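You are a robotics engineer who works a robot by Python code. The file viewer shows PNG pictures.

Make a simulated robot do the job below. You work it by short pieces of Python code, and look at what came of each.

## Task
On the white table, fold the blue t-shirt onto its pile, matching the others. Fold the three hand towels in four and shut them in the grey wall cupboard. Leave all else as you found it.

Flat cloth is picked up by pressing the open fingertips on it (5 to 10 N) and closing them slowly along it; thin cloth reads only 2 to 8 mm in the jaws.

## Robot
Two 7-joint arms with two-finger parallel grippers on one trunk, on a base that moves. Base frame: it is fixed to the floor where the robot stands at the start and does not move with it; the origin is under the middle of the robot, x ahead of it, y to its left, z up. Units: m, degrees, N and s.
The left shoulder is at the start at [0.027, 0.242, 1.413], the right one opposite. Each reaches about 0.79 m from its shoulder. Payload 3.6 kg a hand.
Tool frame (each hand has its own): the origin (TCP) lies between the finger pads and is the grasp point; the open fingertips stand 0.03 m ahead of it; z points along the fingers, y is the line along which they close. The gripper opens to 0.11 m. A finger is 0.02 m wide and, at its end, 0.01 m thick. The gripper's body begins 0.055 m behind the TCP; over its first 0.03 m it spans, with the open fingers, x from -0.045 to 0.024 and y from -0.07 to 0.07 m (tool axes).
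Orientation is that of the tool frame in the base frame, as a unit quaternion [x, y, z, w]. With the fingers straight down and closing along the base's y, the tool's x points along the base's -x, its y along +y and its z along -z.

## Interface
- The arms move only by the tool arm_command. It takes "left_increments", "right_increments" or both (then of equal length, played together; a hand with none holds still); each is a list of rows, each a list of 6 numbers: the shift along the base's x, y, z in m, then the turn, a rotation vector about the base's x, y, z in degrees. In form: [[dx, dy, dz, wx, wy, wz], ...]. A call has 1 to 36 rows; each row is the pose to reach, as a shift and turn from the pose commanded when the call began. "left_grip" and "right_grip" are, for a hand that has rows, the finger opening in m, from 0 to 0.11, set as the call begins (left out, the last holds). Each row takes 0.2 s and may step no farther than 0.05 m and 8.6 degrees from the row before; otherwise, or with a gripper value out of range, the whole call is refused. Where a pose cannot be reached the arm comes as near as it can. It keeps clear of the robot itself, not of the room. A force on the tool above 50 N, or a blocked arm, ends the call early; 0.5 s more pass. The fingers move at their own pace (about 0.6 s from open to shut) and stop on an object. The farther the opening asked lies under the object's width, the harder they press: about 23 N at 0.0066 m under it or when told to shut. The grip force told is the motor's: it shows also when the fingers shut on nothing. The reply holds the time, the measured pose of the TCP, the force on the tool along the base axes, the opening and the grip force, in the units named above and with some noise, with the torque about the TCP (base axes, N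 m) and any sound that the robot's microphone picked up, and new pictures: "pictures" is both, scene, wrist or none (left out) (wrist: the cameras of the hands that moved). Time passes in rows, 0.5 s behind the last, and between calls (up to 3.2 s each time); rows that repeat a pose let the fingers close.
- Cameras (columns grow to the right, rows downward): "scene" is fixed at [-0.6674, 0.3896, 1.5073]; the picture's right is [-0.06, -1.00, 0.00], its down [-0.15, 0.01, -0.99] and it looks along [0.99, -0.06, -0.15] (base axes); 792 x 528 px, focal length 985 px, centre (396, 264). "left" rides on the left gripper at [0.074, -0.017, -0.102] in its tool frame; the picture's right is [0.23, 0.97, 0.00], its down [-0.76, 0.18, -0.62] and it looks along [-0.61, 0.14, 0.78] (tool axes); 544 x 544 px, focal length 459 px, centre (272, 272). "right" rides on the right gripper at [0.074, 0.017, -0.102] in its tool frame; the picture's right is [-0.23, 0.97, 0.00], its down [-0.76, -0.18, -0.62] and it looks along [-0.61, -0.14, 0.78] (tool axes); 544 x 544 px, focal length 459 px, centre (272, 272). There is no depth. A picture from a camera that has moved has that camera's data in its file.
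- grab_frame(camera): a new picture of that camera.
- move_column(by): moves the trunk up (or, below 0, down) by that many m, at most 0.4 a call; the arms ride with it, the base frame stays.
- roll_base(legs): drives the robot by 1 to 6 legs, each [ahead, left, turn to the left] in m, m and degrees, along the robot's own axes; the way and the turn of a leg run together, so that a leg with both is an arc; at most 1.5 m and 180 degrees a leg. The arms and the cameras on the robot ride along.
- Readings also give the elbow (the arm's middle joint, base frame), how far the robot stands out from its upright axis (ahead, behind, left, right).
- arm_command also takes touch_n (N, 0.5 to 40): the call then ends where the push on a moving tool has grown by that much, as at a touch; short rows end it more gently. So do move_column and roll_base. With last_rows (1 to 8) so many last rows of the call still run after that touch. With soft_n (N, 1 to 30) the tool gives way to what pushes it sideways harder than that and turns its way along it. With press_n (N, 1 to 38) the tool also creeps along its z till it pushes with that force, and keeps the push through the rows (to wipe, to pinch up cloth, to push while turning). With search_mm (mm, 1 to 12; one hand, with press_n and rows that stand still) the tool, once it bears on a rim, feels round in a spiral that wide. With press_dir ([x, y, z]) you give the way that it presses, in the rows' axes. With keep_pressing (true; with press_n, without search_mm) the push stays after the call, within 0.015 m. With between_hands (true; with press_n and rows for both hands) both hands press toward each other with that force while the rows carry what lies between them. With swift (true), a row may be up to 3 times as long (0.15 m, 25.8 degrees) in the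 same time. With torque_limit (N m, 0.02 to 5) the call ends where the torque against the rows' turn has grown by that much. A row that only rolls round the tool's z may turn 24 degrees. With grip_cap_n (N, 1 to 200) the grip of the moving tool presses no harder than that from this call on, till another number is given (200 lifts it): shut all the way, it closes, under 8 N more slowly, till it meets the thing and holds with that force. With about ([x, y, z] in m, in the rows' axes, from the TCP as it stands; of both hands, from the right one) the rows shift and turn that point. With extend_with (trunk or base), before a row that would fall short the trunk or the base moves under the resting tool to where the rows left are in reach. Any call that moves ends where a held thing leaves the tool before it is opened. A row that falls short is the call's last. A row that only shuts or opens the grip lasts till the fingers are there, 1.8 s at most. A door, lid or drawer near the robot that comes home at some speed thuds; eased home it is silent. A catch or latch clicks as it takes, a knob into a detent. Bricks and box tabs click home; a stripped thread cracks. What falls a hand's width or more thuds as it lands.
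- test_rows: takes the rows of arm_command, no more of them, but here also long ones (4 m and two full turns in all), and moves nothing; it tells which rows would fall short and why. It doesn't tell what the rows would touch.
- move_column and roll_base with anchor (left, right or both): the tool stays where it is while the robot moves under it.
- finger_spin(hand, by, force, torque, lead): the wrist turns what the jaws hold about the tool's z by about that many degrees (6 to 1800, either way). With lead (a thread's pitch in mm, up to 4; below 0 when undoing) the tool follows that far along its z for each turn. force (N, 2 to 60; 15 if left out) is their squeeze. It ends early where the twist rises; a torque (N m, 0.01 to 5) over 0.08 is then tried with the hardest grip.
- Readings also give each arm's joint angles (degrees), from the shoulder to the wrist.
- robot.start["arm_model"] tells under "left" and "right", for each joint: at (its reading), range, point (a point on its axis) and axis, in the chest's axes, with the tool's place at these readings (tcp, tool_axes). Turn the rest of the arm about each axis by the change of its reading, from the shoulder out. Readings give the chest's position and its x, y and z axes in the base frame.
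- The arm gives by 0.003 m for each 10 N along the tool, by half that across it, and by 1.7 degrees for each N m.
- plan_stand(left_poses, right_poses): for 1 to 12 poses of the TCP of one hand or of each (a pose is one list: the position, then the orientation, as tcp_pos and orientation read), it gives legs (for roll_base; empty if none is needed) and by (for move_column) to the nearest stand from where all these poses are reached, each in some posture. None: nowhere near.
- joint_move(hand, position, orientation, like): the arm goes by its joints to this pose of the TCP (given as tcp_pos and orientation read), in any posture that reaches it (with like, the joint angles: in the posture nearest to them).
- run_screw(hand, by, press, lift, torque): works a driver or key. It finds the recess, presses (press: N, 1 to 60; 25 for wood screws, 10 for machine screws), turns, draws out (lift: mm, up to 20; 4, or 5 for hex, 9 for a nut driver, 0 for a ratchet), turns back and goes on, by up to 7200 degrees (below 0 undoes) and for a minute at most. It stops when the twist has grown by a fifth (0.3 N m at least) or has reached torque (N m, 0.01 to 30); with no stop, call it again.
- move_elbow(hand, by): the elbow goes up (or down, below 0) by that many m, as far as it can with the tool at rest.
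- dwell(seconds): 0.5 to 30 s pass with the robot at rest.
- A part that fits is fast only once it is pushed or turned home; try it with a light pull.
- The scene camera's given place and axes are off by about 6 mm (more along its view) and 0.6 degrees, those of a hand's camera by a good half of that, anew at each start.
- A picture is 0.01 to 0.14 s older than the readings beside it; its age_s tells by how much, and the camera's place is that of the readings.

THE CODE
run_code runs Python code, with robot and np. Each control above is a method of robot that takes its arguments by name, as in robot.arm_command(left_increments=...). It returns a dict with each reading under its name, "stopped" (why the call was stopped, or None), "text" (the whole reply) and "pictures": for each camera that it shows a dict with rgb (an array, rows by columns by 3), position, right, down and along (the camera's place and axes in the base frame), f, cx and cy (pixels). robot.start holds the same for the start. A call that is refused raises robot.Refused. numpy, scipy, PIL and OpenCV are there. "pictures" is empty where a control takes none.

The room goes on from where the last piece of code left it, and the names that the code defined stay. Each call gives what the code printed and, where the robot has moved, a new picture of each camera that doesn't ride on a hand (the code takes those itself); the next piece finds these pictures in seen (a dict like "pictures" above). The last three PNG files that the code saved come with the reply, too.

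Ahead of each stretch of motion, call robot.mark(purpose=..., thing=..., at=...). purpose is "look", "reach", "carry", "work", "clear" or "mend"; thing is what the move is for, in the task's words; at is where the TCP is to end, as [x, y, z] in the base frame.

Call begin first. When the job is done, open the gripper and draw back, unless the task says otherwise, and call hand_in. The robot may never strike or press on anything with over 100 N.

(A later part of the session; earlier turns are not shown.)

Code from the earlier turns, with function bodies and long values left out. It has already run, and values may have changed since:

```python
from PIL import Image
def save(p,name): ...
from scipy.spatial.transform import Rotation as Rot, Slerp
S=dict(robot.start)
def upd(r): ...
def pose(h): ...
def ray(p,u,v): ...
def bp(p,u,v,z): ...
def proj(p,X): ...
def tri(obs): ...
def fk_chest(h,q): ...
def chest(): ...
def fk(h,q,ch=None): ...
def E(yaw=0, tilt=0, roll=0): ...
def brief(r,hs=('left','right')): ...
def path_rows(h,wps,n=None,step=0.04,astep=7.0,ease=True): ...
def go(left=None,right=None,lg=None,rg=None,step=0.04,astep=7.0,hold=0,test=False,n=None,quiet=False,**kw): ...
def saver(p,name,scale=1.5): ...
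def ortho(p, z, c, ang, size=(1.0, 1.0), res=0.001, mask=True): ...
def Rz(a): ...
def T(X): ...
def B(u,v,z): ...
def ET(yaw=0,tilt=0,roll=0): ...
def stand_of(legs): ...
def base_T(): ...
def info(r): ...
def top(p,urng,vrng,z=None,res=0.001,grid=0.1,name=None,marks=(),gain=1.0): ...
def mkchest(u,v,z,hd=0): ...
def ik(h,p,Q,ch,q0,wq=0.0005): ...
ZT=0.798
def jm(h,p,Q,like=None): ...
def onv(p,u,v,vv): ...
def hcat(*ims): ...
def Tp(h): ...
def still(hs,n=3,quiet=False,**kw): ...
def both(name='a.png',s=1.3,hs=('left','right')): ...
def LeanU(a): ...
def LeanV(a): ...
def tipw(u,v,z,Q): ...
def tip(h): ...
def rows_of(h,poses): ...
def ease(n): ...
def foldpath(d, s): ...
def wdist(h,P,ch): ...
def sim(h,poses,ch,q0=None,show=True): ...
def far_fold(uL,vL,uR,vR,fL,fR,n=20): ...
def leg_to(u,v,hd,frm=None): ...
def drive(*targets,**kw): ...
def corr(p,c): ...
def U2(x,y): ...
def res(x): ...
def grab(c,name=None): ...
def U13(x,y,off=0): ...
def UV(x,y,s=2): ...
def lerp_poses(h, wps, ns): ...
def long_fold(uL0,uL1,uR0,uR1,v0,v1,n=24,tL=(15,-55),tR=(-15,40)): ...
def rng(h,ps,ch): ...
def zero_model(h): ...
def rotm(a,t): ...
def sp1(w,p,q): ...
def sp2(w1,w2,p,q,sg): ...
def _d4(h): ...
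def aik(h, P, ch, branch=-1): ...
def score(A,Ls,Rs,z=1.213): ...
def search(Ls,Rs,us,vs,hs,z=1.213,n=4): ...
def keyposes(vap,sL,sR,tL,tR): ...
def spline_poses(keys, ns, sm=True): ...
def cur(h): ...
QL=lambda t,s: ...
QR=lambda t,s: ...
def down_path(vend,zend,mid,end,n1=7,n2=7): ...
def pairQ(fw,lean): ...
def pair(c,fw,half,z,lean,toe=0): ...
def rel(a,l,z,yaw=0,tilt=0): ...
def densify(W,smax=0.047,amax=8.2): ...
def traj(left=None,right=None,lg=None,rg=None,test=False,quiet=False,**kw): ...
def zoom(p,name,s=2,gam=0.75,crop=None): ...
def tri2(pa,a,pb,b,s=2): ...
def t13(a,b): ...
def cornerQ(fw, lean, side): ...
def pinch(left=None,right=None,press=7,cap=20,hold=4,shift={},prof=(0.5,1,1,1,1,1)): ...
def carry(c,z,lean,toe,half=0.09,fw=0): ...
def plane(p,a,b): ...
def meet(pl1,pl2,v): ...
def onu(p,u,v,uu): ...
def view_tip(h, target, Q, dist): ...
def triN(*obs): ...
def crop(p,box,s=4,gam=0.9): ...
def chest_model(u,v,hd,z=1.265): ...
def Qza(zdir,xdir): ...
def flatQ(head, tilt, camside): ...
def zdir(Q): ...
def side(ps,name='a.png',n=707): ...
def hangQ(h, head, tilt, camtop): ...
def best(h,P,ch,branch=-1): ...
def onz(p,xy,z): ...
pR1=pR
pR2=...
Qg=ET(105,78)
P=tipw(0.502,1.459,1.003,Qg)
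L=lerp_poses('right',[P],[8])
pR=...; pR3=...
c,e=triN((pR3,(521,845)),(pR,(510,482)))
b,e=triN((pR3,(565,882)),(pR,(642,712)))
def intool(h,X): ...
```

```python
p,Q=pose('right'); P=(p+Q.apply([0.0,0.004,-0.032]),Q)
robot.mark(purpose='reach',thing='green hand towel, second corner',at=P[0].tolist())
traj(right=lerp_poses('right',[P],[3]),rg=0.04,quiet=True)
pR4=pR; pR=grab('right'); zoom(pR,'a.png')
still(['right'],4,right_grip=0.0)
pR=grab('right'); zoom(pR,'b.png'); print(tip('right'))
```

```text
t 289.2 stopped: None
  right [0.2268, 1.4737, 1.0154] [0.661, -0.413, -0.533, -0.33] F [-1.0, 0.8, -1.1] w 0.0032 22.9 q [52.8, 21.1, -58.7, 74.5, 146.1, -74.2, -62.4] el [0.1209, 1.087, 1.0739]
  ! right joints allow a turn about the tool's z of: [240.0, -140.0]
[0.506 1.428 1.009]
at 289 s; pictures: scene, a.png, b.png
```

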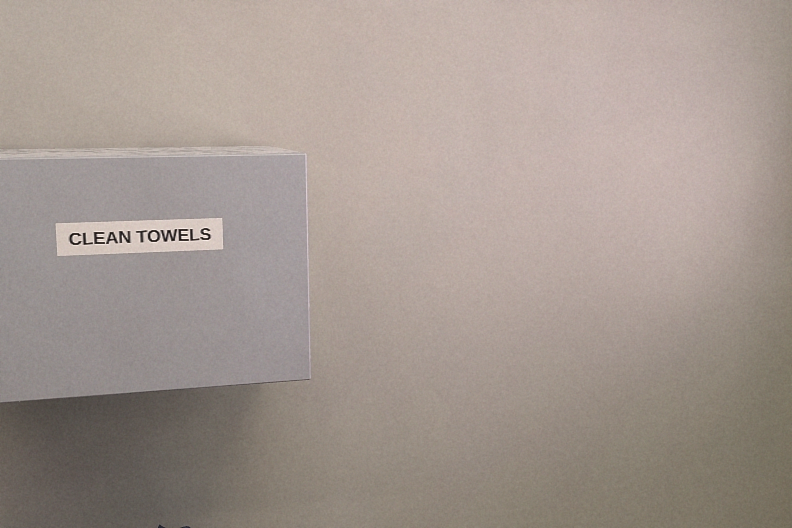

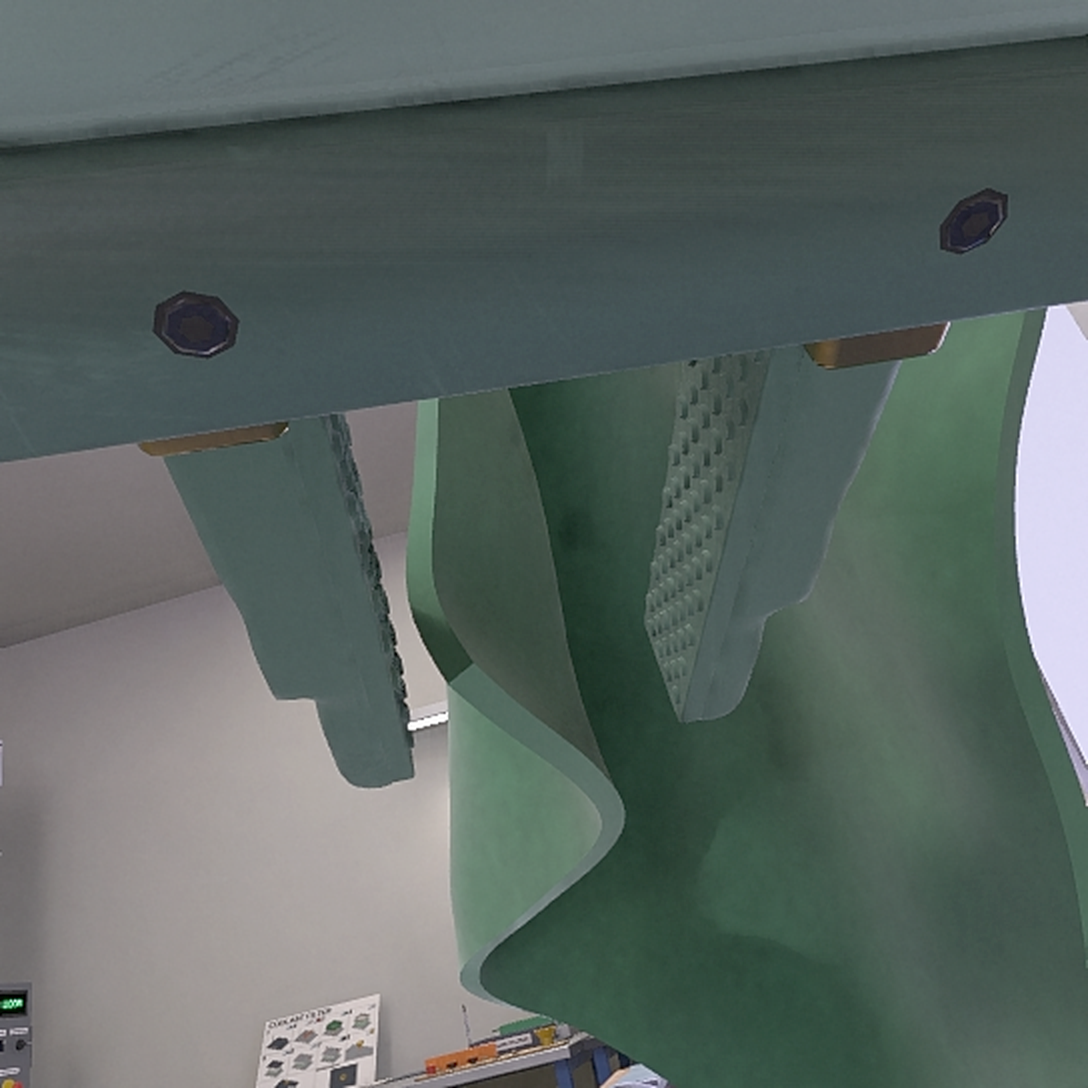

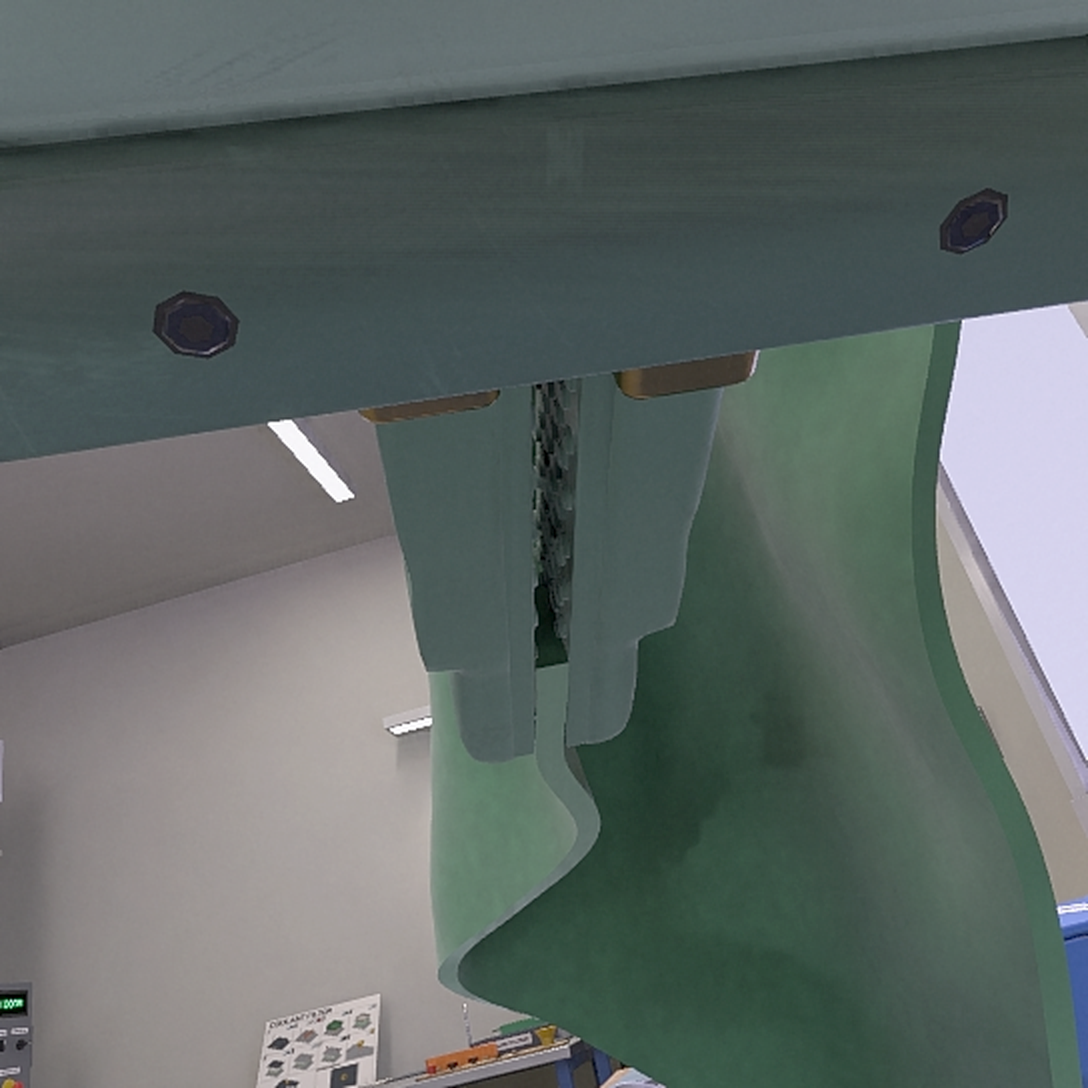

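```python
ch=chest()
for u0 in (0.36,0.42,0.48):
  for nm,(du,z,t) in dict(start=(0,ZT+0.35,20),turn=(0.16,ZT+0.14,10),end=(0.015,ZT+0.02,50)).items():
    o=[]
    for h,v in(('left',1.60),('right',1.15)):
        m,q,el=best(h,tipw(u0+du,v,z,flatQ(0,t,-1)),ch); o.append((round(m),np.round(q).astype(int).tolist()))
    print(u0,nm,o)
print(S['left_joints'] if 'left_joints' in S else [k for k in S])
```

```text
0.36 start [(-39, [161, 54, -135, 144, 124, -79, -171]), (-41, [166, 48, -140, 144, 124, -72, 8])]
0.36 turn [(2, [30, -21, 15, 108, 40, -156, 134]), (65, [71, 48, -80, 109, 94, -99, 1])]
0.36 end [(37, [42, 55, -110, 126, -3, -92, -133]), (44, [33, 55, -100, 126, -4, -91, 42])]
0.42 start [(11, [120, 62, -95, 139, 124, -106, -159]), (10, [155, 51, -135, 140, 119, -76, 9])]
0.42 turn [(13, [37, -7, 5, 92, 53, -151, 146]), (65, [74, 42, -80, 93, 96, -97, -9])]
0.42 end [(38, [-20, 18, -15, 121, 0, -53, 134]), (58, [29, 53, -85, 121, 0, -81, 29])]
0.48 start [(21, [82, 52, -55, 127, 130, -138, -151]), (41, [124, 55, -105, 128, 120, -97, 11])]
0.48 turn [(25, [48, 5, -10, 73, 59, -133, 147]), (57, [83, 34, -90, 74, 100, -87, -21])]
0.48 end [(39, [-9, 16, -15, 113, 6, -56, 131]), (67, [29, 49, -75, 113, 4, -72, 18])]
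['stopped', 'text', 'time_s', 'left_tcp_pos', 'left_orientation', 'left_contact_force', 'left_wrist_torque', 'left_width', 'left_finger_force', 'left_joint angles', 'left_elbow', 'right_tcp_pos', 'right_orientation', 'right_contact_force', 'right_wrist_torque', 'right_width', 'right_finger_force', 'right_joint angles', 'right_elbow', 'trunk travel left (down, up)', 'robot x, y, heading', 'stands out', 'chest position', 'chest axes', 'pictures', 'arm_model', "left joints allow a turn about the tool's z of", 'the left hand was carried 0.014 m aside', "right joints allow a turn about the tool's z of", 'left_mean force', 'right_mean force', 'cut short', 'stopped in row 4 (right hand)', 'stopped in row 5 (left hand)']
at 289 s; pictures: none, as the robot has not moved
```

```python
def FQ(t,roll=0,head=0,cs=-1): return flatQ(head,t,cs)*Rot.from_euler('z',roll,degrees=True)
print(np.round(T(FQ(0,30).apply([1,0,0])),2))
for u0 in (0.45,):
 for A in ((0.048,1.371,0),(-0.03,1.30,0)):
  ch=chest_model(*A,1.265)
  for roll in (0,20,35):
    print(u0,A,roll)
    for nm,(du,z,t) in dict(start=(0,ZT+0.35,25),mid=(0.08,ZT+0.22,20),turn=(0.16,ZT+0.14,20),back=(0.09,ZT+0.085,45),end=(0.015,ZT+0.02,50)).items():
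        o=[]
        for h,v,r in(('left',1.60,roll),('right',1.15,0)):
            m,q,el=best(h,tipw(u0+du,v,z,FQ(t,r)),ch); o.append((round(m),np.round(q).astype(int).tolist()))
        print('   ',nm,o)
```

```text
[-0.5  -0.87  0.  ]
0.45 (0.048, 1.371, 0) 0
    start [(15, [100, 61, -75, 138, 120, -117, -155]), (16, [148, 52, -130, 138, 112, -78, 12])]
    mid [(7, [40, 29, -25, 118, 103, -156, -165]), (62, [80, 52, -80, 118, 95, -102, 7])]
    turn [(26, [35, 3, -5, 94, 51, -131, 143]), (65, [73, 42, -80, 94, 83, -88, -10])]
    back [(36, [4, 17, -15, 117, 24, -81, 136]), (67, [44, 51, -75, 117, 29, -78, 10])]
    end [(38, [-15, 17, -15, 117, 3, -55, 134]), (67, [30, 52, -80, 117, 2, -76, 23])]
0.45 (0.048, 1.371, 0) 20
    start [(14, [73, 52, -45, 138, 135, -148, -158]), (16, [148, 52, -130, 138, 112, -78, 12])]
    mid [(9, [125, 44, -135, 118, 93, -62, 163]), (62, [80, 52, -80, 118, 95, -102, 7])]
    turn [(37, [38, 17, -20, 94, 65, -126, 135]), (65, [73, 42, -80, 94, 83, -88, -10])]
    back [(46, [6, 23, -20, 117, 25, -81, 123]), (67, [44, 51, -75, 117, 29, -78, 10])]
    end [(46, [-13, 23, -20, 117, 2, -57, 123]), (67, [30, 52, -80, 117, 2, -76, 23])]
0.45 (0.048, 1.371, 0) 35
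    start [(15, [148, 54, -130, 138, 112, -80, 155]), (16, [148, 52, -130, 138, 112, -78, 12])]
    mid [(23, [113, 50, -120, 118, 94, -75, 149]), (62, [80, 52, -80, 118, 95, -102, 7])]
    turn [(45, [44, 28, -35, 94, 72, -116, 127]), (65, [73, 42, -80, 94, 83, -88, -10])]
    back [(52, [11, 33, -30, 117, 26, -80, 120]), (67, [44, 51, -75, 117, 29, -78, 10])]
    end [(52, [-10, 29, -25, 117, 0, -59, 116]), (67, [30, 52, -80, 117, 2, -76, 23])]
0.45 (-0.03, 1.3, 0) 0
    start [(7, [59, 47, -25, 120, 129, -157, -159]), (51, [113, 41, -95, 118, 113, -101, 20])]
    mid [(15, [118, 48, -130, 98, 103, -61, 157]), (57, [90, 34, -90, 96, 96, -94, 3])]
    turn [(40, [50, 17, -15, 68, 57, -109, 132]), (45, [82, 22, -90, 66, 88, -79, -18])]
    back [(45, [16, 22, -10, 100, 34, -74, 125]), (57, [59, 34, -85, 98, 35, -77, 12])]
    end [(47, [-2, 24, -10, 104, 19, -52, 125]), (59, [43, 36, -85, 103, 13, -78, 22])]
0.45 (-0.03, 1.3, 0) 20
    start [(22, [138, 62, -125, 120, 111, -82, 149]), (51, [113, 41, -95, 118, 113, -101, 20])]
    mid [(32, [104, 53, -110, 98, 99, -74, 140]), (57, [90, 34, -90, 96, 96, -94, 3])]
    turn [(52, [57, 29, -40, 68, 72, -98, 120]), (45, [82, 22, -90, 66, 88, -79, -18])]
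    back [(54, [19, 31, -20, 100, 36, -70, 115]), (57, [59, 34, -85, 98, 35, -77, 12])]
    end [(47, [-2, 24, -10, 104, 19, -52, 105]), (59, [43, 36, -85, 103, 13, -78, 22])]
0.45 (-0.03, 1.3, 0) 35
    start [(35, [126, 65, -110, 120, 112, -91, 137]), (51, [113, 41, -95, 118, 113, -101, 20])]
    mid [(46, [97, 54, -100, 98, 98, -80, 126]), (57, [90, 34, -90, 96, 96, -94, 3])]
    turn [(62, [79, 39, -85, 68, 91, -75, 109]), (45, [82, 22, -90, 66, 88, -79, -18])]
    back [(62, [23, 39, -30, 100, 36, -67, 109]), (57, [59, 34, -85, 98, 35, -77, 12])]
    end [(47, [-2, 24, -10, 104, 19, -52, 90]), (59, [43, 36, -85, 103, 13, -78, 22])]
at 289 s; pictures: none, as the robot has not moved
```

```python
QL0=pose('left')[1]; QR0=pose('right')[1]
QL1=FQ(25,22); QR1=FQ(25,0)
def mix(a,b,s): return Slerp([0,1],Rot.concatenate([a,b]))(s)
L=spline_poses([(tip('left'),QL0),((0.54,1.57,1.40),mix(QL0,QL1,0.35)),((0.53,1.675,1.17),QL1)],[8,12])
R=spline_poses([(tip('right'),QR0),((0.52,1.32,1.135),mix(QR0,QR1,0.45)),((0.53,1.235,1.17),QR1)],[8,12])
print([round(float(np.linalg.norm((a[0]+0.03*a[1].apply([0,0,1]))-(b[0]+0.03*b[1].apply([0,0,1])))),3) for a,b in zip(L,R)])
if traj(L,R,test=True):
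    robot.mark(purpose='work',thing='green hand towel: spread its long edge',at=L[-1][0].tolist())
    traj(L,R)
    pL,pR=both('a.png')
```

```text
[0.437, 0.419, 0.402, 0.388, 0.377, 0.369, 0.364, 0.364, 0.366, 0.369, 0.373, 0.376, 0.381, 0.386, 0.392, 0.399, 0.407, 0.416, 0.425, 0.435, 0.44]
21 every row is in reach
t 295.9 stopped: None
  left [0.1757, 1.7439, 1.1965] [-0.626, 0.749, -0.103, 0.189] F [-0.1, 0.3, -0.9] w 0.0029 23.4 q [133.4, 63.1, -115.5, 117.7, 115.7, -89.6, 147.7] el [-0.1439, 1.888, 1.3561]
  right [0.2635, 1.3119, 1.197] [0.756, -0.617, 0.135, -0.169] F [-0.2, 0.6, 0.0] w 0.0032 22.9 q [112.4, 38.7, -89.8, 116.0, 116.9, -107.3, 21.8] el [0.1549, 1.0089, 1.3419]
  ! left joints allow a turn about the tool's z of: [330.0, -30.0]
  ! right joints allow a turn about the tool's z of: [160.0, -220.0]
at 296 s; pictures: scene, a.png
```

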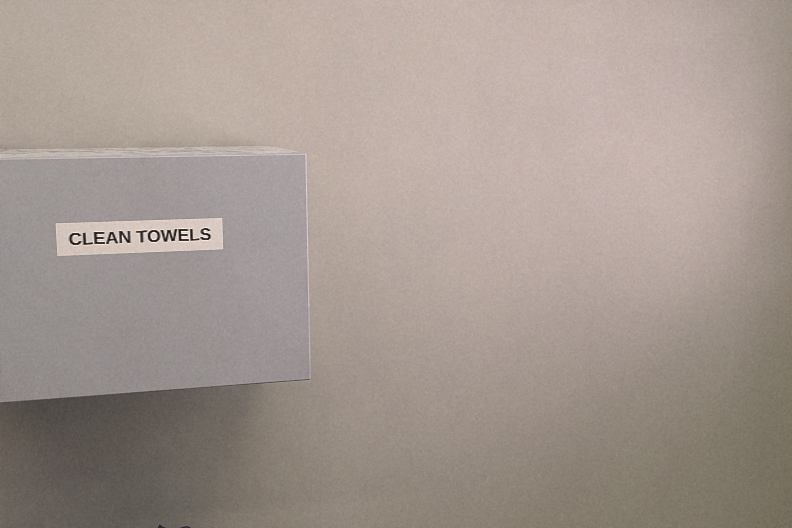

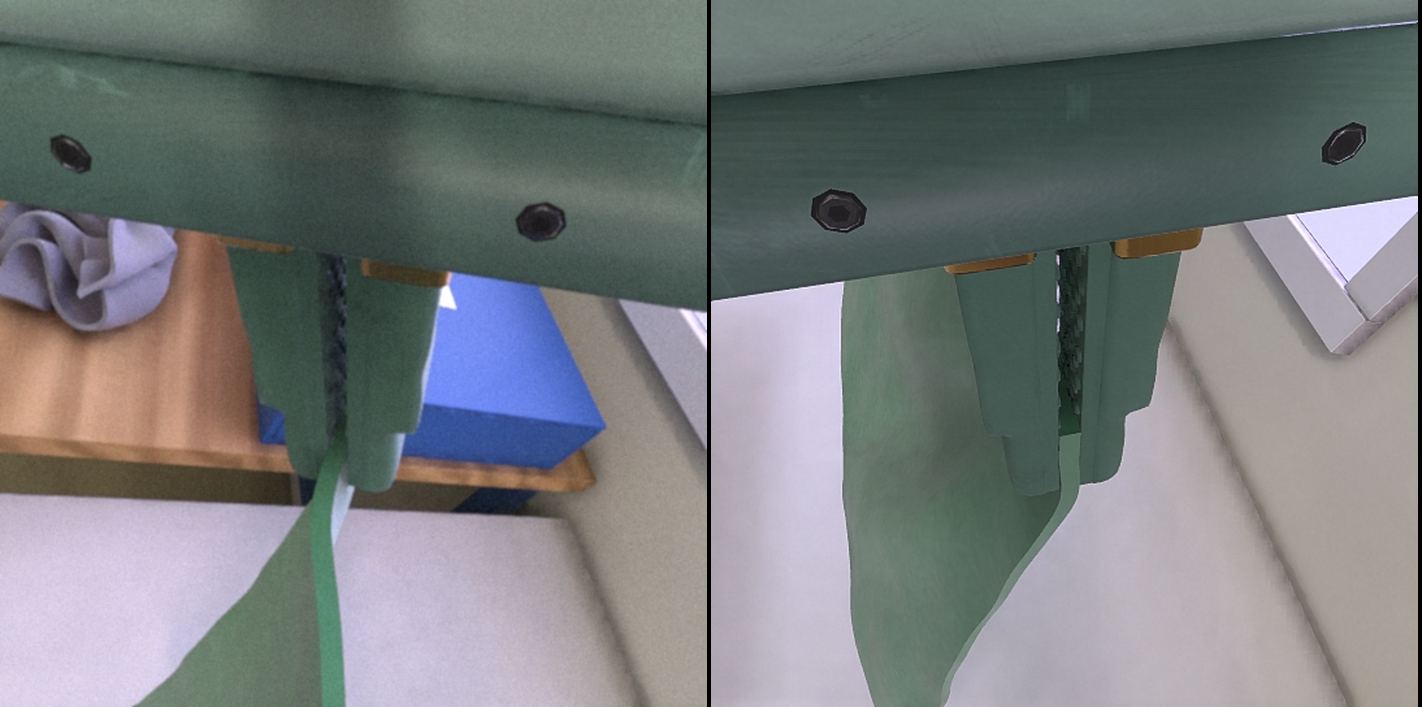

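```python
p,Q=pose('right')
robot.mark(purpose='work',thing='green hand towel: draw the edge taut',at=(p+B(0,-0.03,0)).tolist())
rows=[[*B(0,-0.0025*i,0),0,0,0] for i in range(1,17)]
r=upd(robot.arm_command(right_increments=rows,touch_n=1.5)); brief(r,['left','right']); print(tip('left'),tip('right'))
pL,pR=both('a.png')
```

```text
t 298.3 stopped: stopped in row 7 (right hand): the force on the tool changed by as much as was asked; the commanded pose now lies on the row's line, as far along as the tool got
  left [0.1757, 1.7436, 1.1966] [-0.626, 0.749, -0.104, 0.189] F [0.3, -1.3, -1.0] w 0.0029 23.1 q [133.3, 63.1, -115.4, 117.7, 115.7, -89.5, 147.7] el [-0.1439, 1.888, 1.3561]
  right [0.2656, 1.3012, 1.1974] [0.757, -0.617, 0.134, -0.169] F [-0.6, 2.2, -0.1] w 0.0032 22.9 q [112.1, 40.7, -89.5, 116.7, 116.9, -107.2, 20.4] el [0.1512, 0.9991, 1.339]
  ! right joints allow a turn about the tool's z of: [160.0, -220.0]
  ! stopped in row 7 (right hand): the force on the tool changed by as much as was asked; the commanded pose now lies on the row's line, as far along as the tool got
[0.53  1.674 1.169] [0.53  1.223 1.17 ]
at 299 s; pictures: scene, a.png
```

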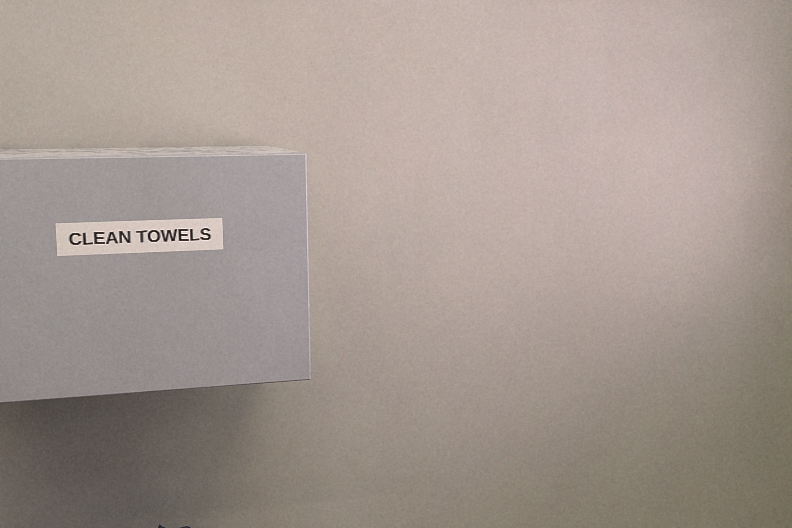

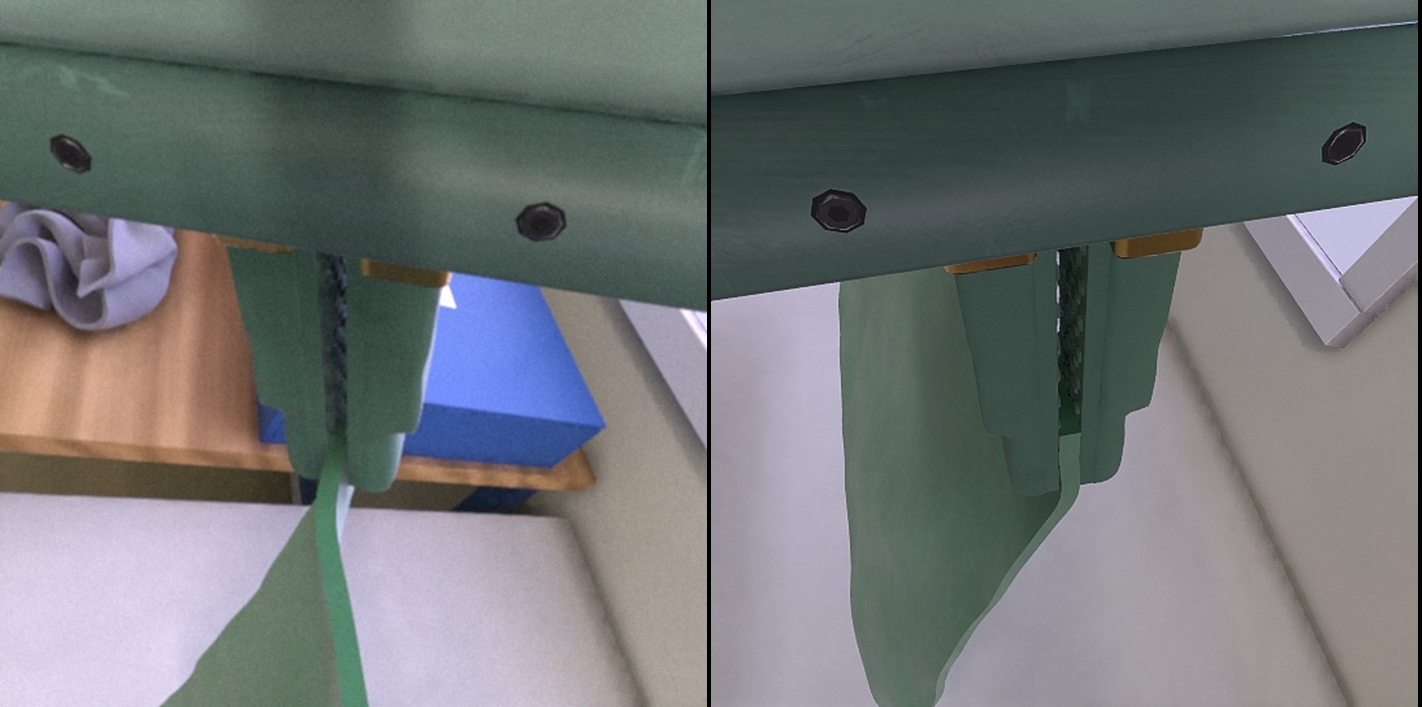

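```python
robot.mark(purpose='carry',thing='green hand towel to the front of the table',at=B(0.38,1.67,1.19).tolist())
drive((-0.10,1.371,0))
print(tip('left'),tip('right'))
vl,vr=1.672,1.225
def keysLR(ks,vl,vr,rollL=22,rollR=0):
    return ([(tip('left'),pose('left')[1])]+[((u,vl,z),FQ(t,rollL)) for u,z,t in ks],[(tip('right'),pose('right')[1])]+[((u,vr,z),FQ(t,rollR)) for u,z,t in ks])
KL,KR=keysLR([(0.39,1.11,22),(0.435,1.065,18),(0.575,0.935,15)],vl,vr)
L=spline_poses(KL,[3,3,10]); R=spline_poses(KR,[3,3,10])
if traj(L,R,test=True):
    robot.mark(purpose='work',thing='green hand towel: lay its lower half on the table',at=L[-1][0].tolist())
    traj(L,R); pL,pR=both('a.png')
```

```text
t 300.9 stopped: None
  left [0.033, 1.7112, 1.1961] [-0.623, 0.752, -0.104, 0.188] F [0.3, -1.1, -1.1] w 0.0029 23.0 q [133.3, 63.0, -115.4, 117.7, 115.7, -89.5, 147.8] el [-0.2861, 1.8579, 1.356]
  right [0.1192, 1.268, 1.1973] [0.754, -0.62, 0.135, -0.168] F [-0.9, 2.1, 0.0] w 0.0032 23.2 q [112.1, 40.8, -89.5, 116.7, 116.9, -107.2, 20.4] el [0.0019, 0.9658, 1.339]
base (array([-0.104,  1.374]), 0.0) stands out [0.5, 0.32, 0.58, 0.48]
[0.383 1.671 1.169] [0.38 1.22 1.17]
17 every row is in reach
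t 305.1 stopped: None
  left [0.2254, 1.7508, 0.9644] [-0.633, 0.763, -0.063, 0.116] F [0.0, 0.0, -0.8] w 0.0029 22.4 q [89.3, 24.8, -107.8, 41.2, 116.2, -68.6, 104.2] el [-0.102, 1.7321, 1.227]
  right [0.3129, 1.3134, 0.9641] [0.767, -0.627, 0.085, -0.103] F [-0.1, 0.6, 0.3] w 0.0032 23.4 q [81.7, 8.5, -85.2, 37.8, 94.6, -80.6, -35.6] el [0.0292, 1.139, 1.1962]
  ! left joints allow a turn about the tool's z of: [280.0, -70.0]
  ! right joints allow a turn about the tool's z of: [210.0, -130.0]
at 306 s; pictures: scene, a.png
```

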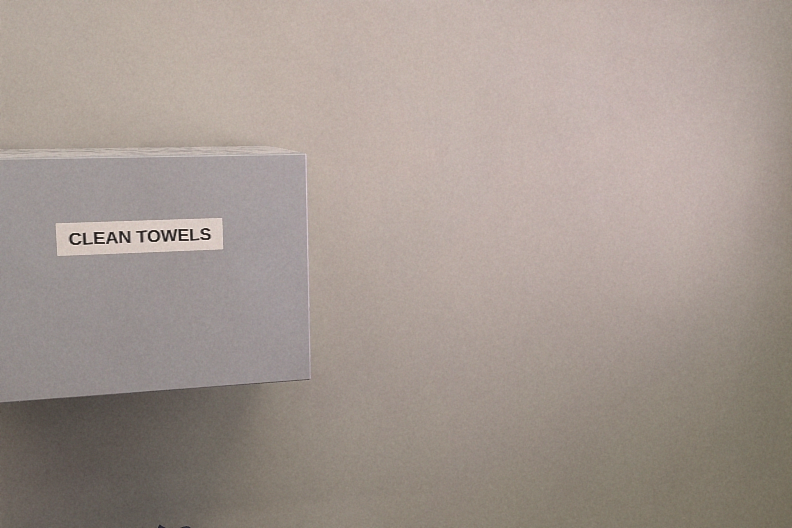

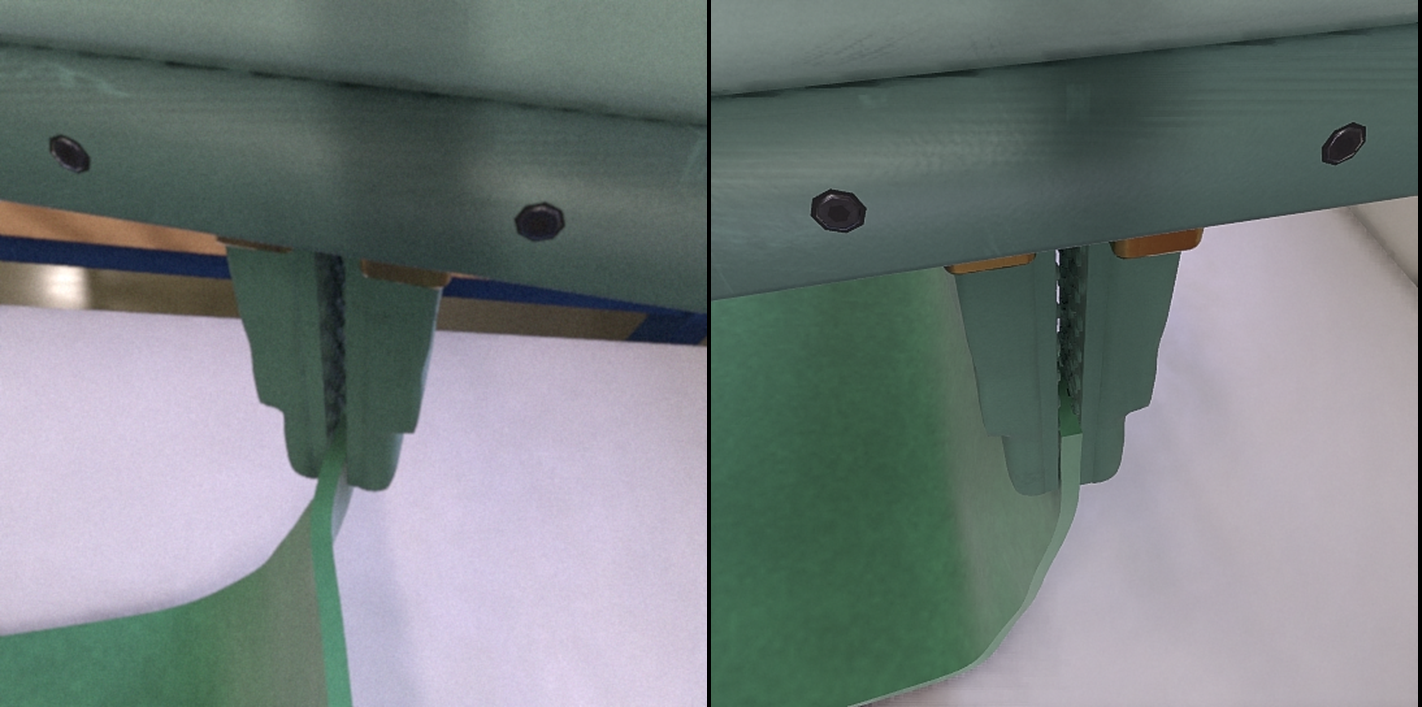

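```python
for xy in ((0,636),(100,620),(190,602)): print('L',T(bp(pL,*U13(*xy),ZT+0.003)))
for xy in ((850,706),(910,692),(970,672)): print('R',T(bp(pR,*U13(*xy,off=711),ZT+0.003)))
print(T(bp(pR,*U13(712,700,off=711),ZT+0.003)),T(bp(pR,*U13(712,310,off=711),ZT+0.003)))
print(tip('left'),tip('right'))
```

```text
L [0.477 1.674 0.801]
L [0.511 1.676 0.801]
L [0.544 1.68  0.801]
R [0.527 1.206 0.801]
R [0.548 1.206 0.801]
R [0.571 1.209 0.801]
[0.483 1.216 0.801] [0.461 1.401 0.801]
[0.575 1.672 0.935] [0.574 1.226 0.935]
at 306 s; pictures: none, as the robot has not moved
```

```python
vl,vr=1.668,1.222
KL,KR=keysLR([(0.515,0.878,8)],vl,vr)
L=spline_poses(KL,[6]); R=spline_poses(KR,[6])
if traj(L,R,test=True):
    robot.mark(purpose='work',thing='green hand towel: first fold',at=tipw(0.42,vl,0.82,FQ(45,22))[0].tolist())
    traj(L,R,quiet=True); pL,pR=both('a.png')
```

```text
7 every row is in reach
at 308 s; pictures: scene, a.png
```

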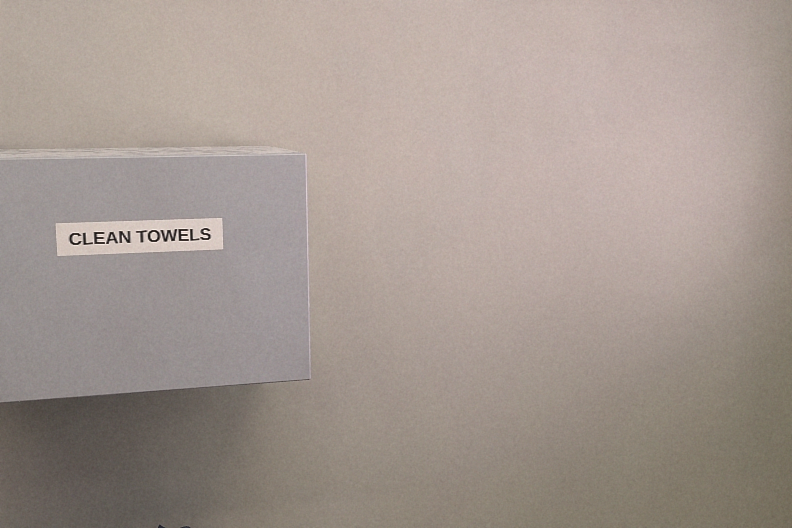

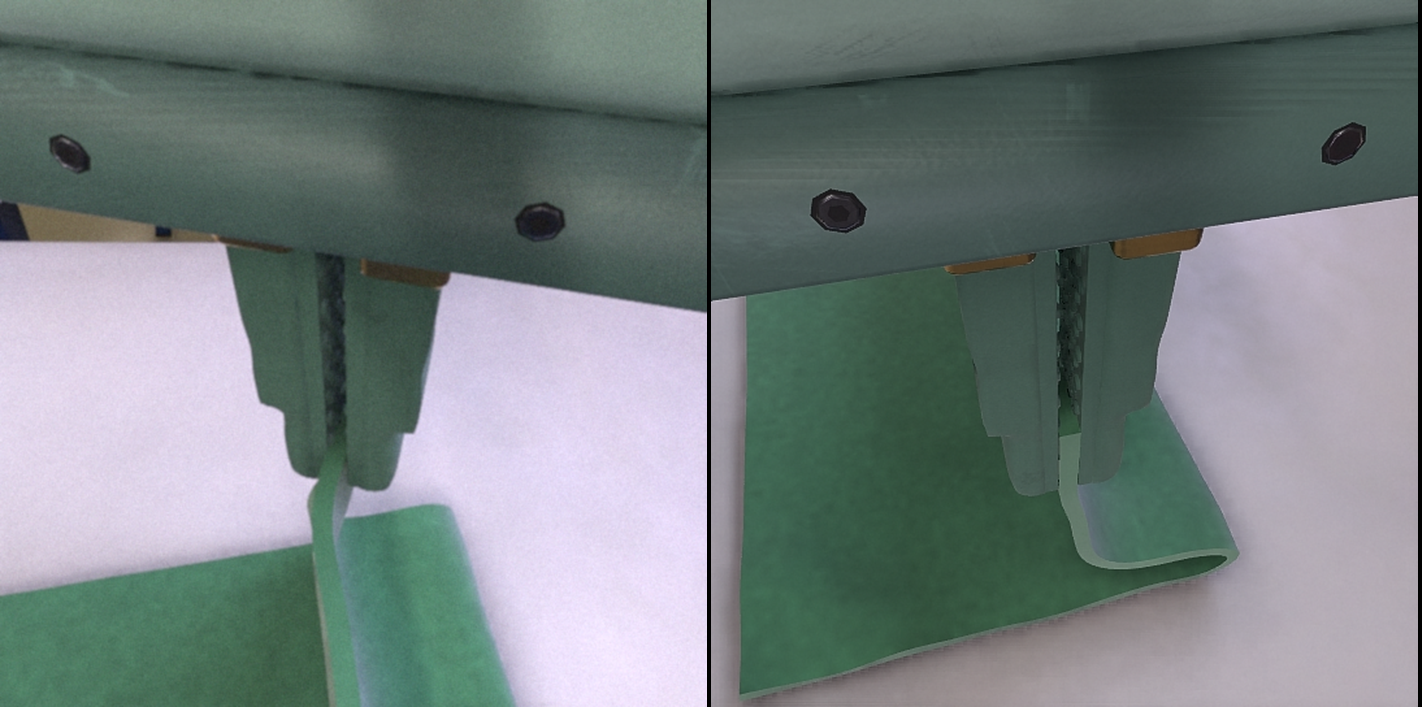

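```python
for xy in ((742,694),(747,300)): print('R edge',T(bp(pR,*U13(*xy,off=711),ZT+0.003)))
for xy in ((1238,552),(1155,392)): print('R fold',T(bp(pR,*U13(*xy,off=711),ZT+0.010)))
for xy in ((452,512),(513,700)): print('L fold',T(bp(pL,*U13(*xy),ZT+0.010)))
print('L edge',T(bp(pL,*U13(0,597),ZT+0.003)))
print(tip('left'),tip('right'))
```

```text
R edge [0.429 1.201 0.801]
R edge [0.416 1.361 0.801]
R fold [0.588 1.212 0.808]
R fold [0.581 1.283 0.808]
L fold [0.564 1.679 0.808]
L fold [0.567 1.618 0.808]
L edge [0.414 1.669 0.801]
[0.515 1.668 0.878] [0.515 1.222 0.877]
at 308 s; pictures: none, as the robot has not moved
```

```python
L=spline_poses([cur('left'),((0.432,1.661,0.860),FQ(25,22))],[6])
R=spline_poses([cur('right'),((0.470,1.217,0.852),FQ(25,0))],[6])
traj(L,R,quiet=True); pL,pR=both('a.png')
```

```text
at 311 s; pictures: scene, a.png
```

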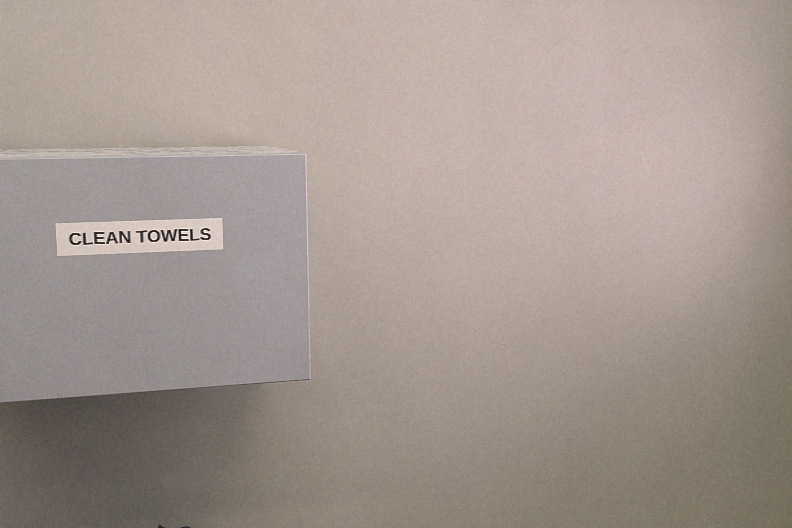

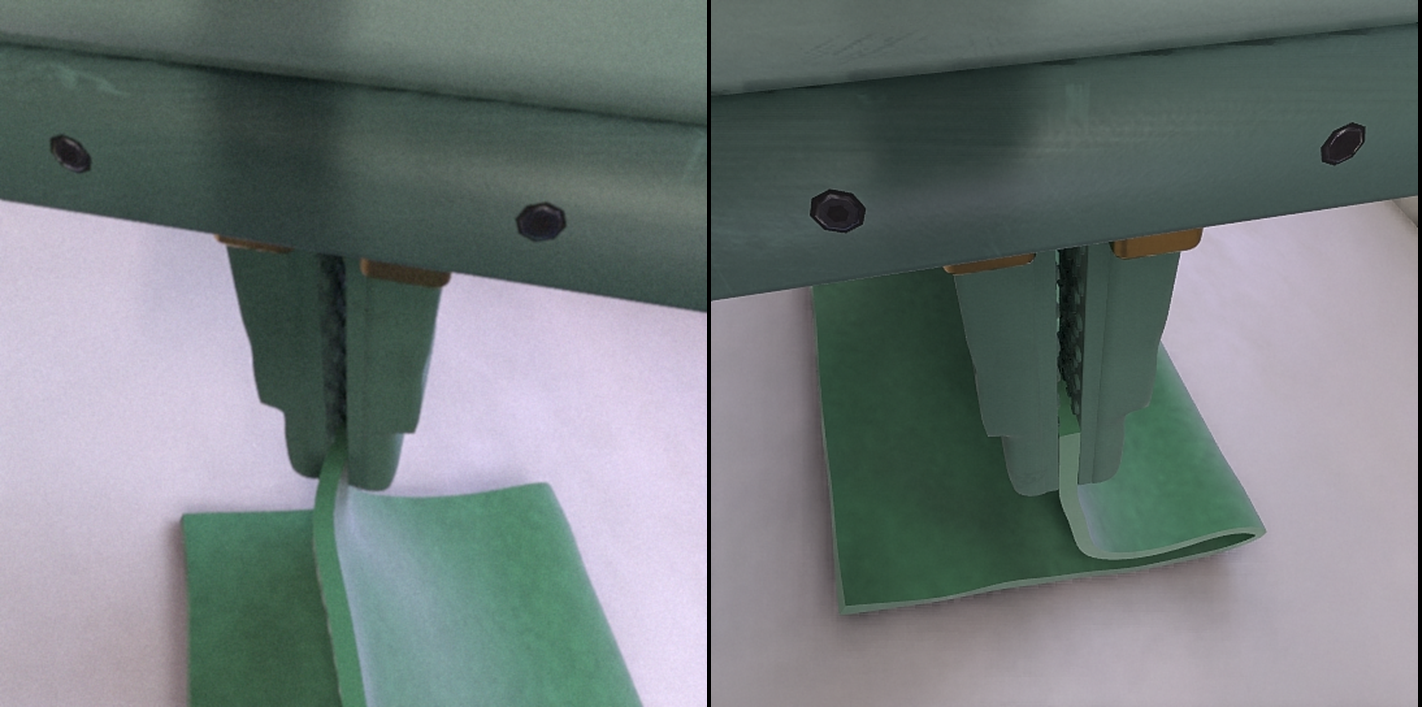

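```python
print('R corner',T(bp(pR,*U13(843,610,off=711),ZT+0.003)),'fold',T(bp(pR,*U13(1265,532,off=711),ZT+0.010)))
print('L corner',T(bp(pL,*U13(182,516),ZT+0.003)),'fold',T(bp(pL,*U13(549,486),ZT+0.010)))
print(tip('left'),tip('right'))
```

```text
R corner [0.429 1.202 0.801] fold [0.576 1.213 0.808]
L corner [0.404 1.67  0.801] fold [0.55  1.685 0.808]
[0.432 1.661 0.859] [0.47  1.217 0.853]
at 311 s; pictures: none, as the robot has not moved
```

```python
QLe=FQ(48,12); QRe=FQ(48,0)
L=spline_poses([cur('left'),((0.412,1.660,0.821),QLe)],[6])
R=spline_poses([cur('right'),((0.446,1.214,0.821),QRe)],[6])
if traj(L,R,test=True):
    traj(L,R,quiet=True); pL,pR=both('a.png')
    print(S['left_contact_force'],S['right_contact_force'])
```

```text
7 every row is in reach
[-0.4, 0.9, -1.2] [-0.3, 0.7, 0.3]
at 313 s; pictures: scene, a.png
```

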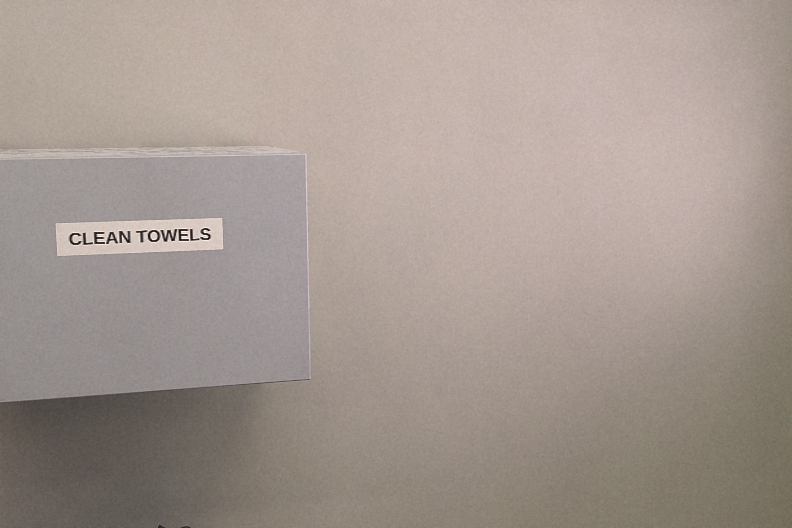

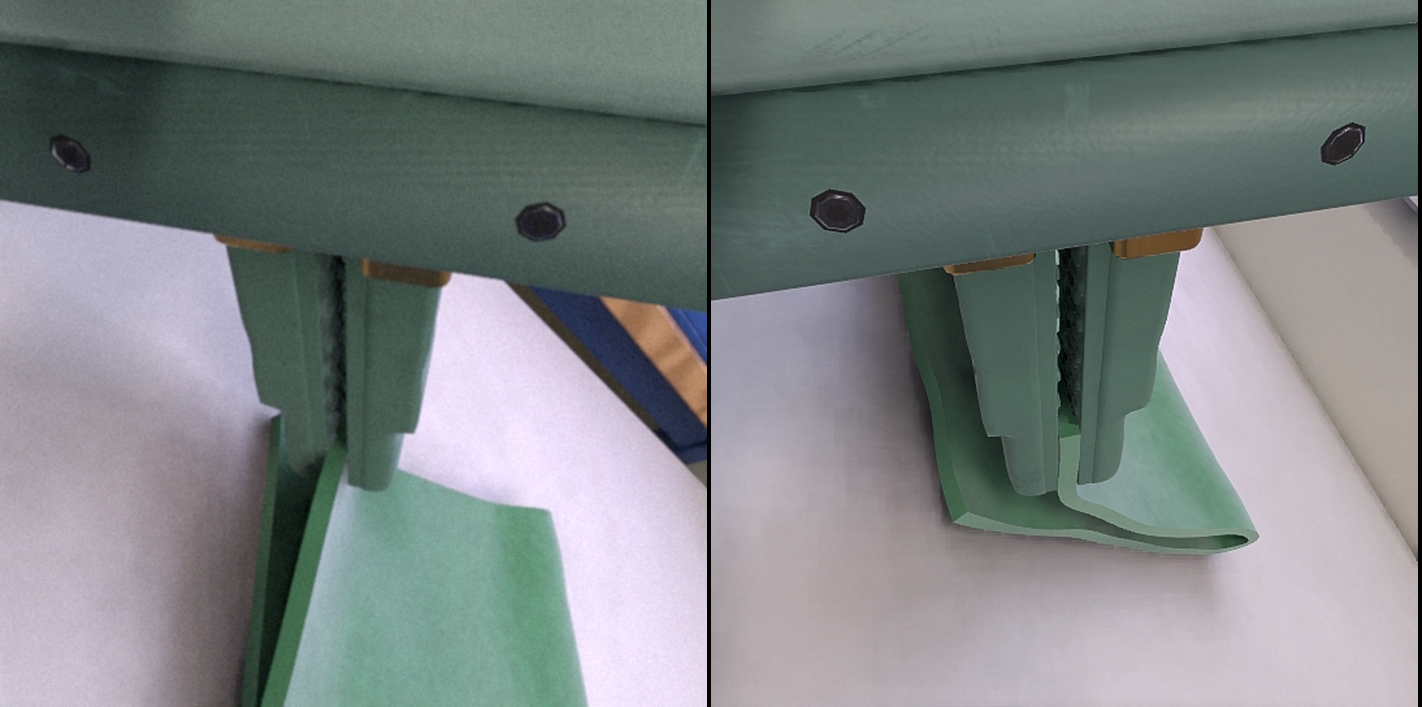

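```python
A1=(0.07,1.28,0); ch1=chest_model(*A1,1.265)
for nm,(u,v,z,t) in dict(pinch=(0.505,1.222,0.80,-7),top=(0.495,1.44,1.03,10),end=(0.48,1.68,0.82,45)).items():
    m,q,el=best('left',tipw(u,v,z,flatQ(-90,t,-1)),ch1); print(nm,round(m),np.round(q),el)
du,dv=base_T()[0]-np.array(A1[:2])
def out(h,d=0.035):
    p,Q=pose(h); return (tip(h)-d*T(Q.apply([0,0,1])),Q)
QLp=flatQ(-90,-7,-1); QRw=ET(65,35)
L=spline_poses([cur('left'),cur('left'),out('left'),((0.36,1.55,0.95),mix(QLe,QLp,0.45)),((0.505+du,1.222+dv,0.93),QLp)],[2,3,6,9])
R=spline_poses([cur('right'),cur('right'),out('right'),((0.36,1.12,0.94),mix(QRe,QRw,0.45)),((0.45+du,0.95+dv,1.0),QRw)],[2,3,6,9])
if traj(L,R,test=True):
    robot.mark(purpose='clear',thing='green hand towel',at=L[-1][0].tolist())
    traj(L,R,lg=0.018,rg=0.018); pL,pR=both('a.png')
```

```text
pinch 14 [  62.   -9.  -90.   55.   88. -100.   99.] [0.377 1.441 1.1  ]
top 44 [  88.   47.  -85.  114.  120. -100.   97.] [0.354 1.731 1.239]
end 43 [  23.   39.    0.   56.  121. -121.   20.] [0.224 1.719 1.043]
21 every row is in reach
t 318.1 stopped: None
  left [0.065, 1.3514, 0.9594] [-0.1, 0.993, 0.063, -0.005] F [-0.5, -0.1, 0.1] w 0.018 0.0 q [70.9, -4.0, -80.2, 74.9, 106.2, -125.9, 120.2] el [-0.079, 1.5769, 1.1411]
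  right [0.0613, 1.06, 1.0242] [-0.592, 0.748, 0.185, 0.236] F [-0.7, 0.3, 0.9] w 0.018 0.0 q [75.3, 91.8, -87.1, 120.6, 123.1, -56.9, -33.2] el [-0.193, 0.793, 1.258]
  ! left joints allow a turn about the tool's z of: [300.0, -60.0]
  ! right joints allow a turn about the tool's z of: [200.0, -140.0]
at 318 s; pictures: scene, a.png
```

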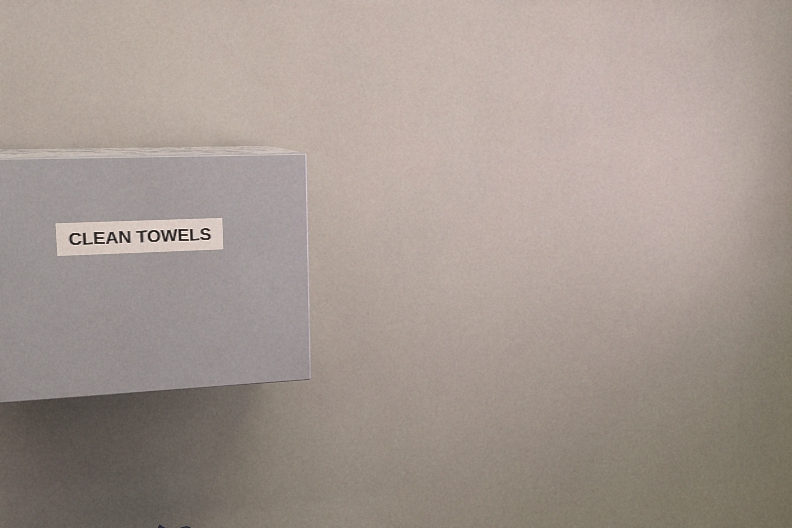

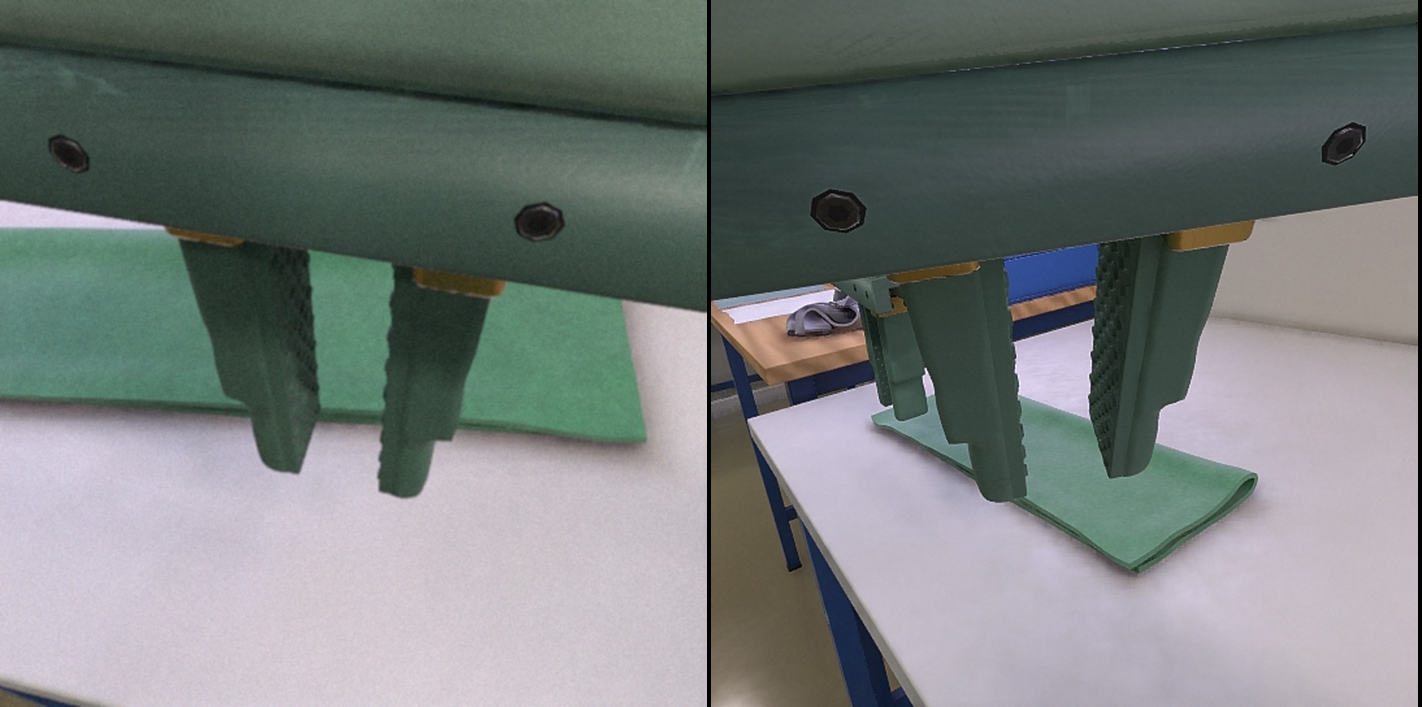

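```python
robot.mark(purpose='reach',thing='green hand towel, right end',at=B(0.505,1.222,0.96).tolist())
drive((0.07,1.28,0))
pL,pR=both('a.png'); print(tip('left'),tip('right'))
a=top(pL,(0.35,0.65),(1.10,1.40),z=ZT+0.006,res=0.0005,grid=0.05); b=top(pR,(0.35,0.65),(1.10,1.75),z=ZT+0.006,res=0.0008,grid=0.05)
Image.fromarray(hcat(a,b)).save('b.png')
```

```text
t 320.9 stopped: None
  left [0.2549, 1.294, 0.9593] [-0.101, 0.993, 0.063, -0.005] F [-0.2, -0.4, -0.2] w 0.018 0.0 q [70.9, -3.9, -80.2, 74.9, 106.2, -125.9, 120.2] el [0.1101, 1.5191, 1.1411]
  right [0.2514, 1.0028, 1.0241] [-0.593, 0.747, 0.185, 0.236] F [-0.6, 0.3, 0.7] w 0.018 0.1 q [75.3, 91.7, -87.1, 120.6, 123.0, -56.8, -33.1] el [-0.0021, 0.735, 1.258]
base (array([0.07 , 1.274]), 0.0) stands out [0.48, 0.32, 0.3, 0.62]
[0.506 1.222 0.93 ] [0.452 0.949 0.999]
at 321 s; pictures: scene, a.png, b.png
```

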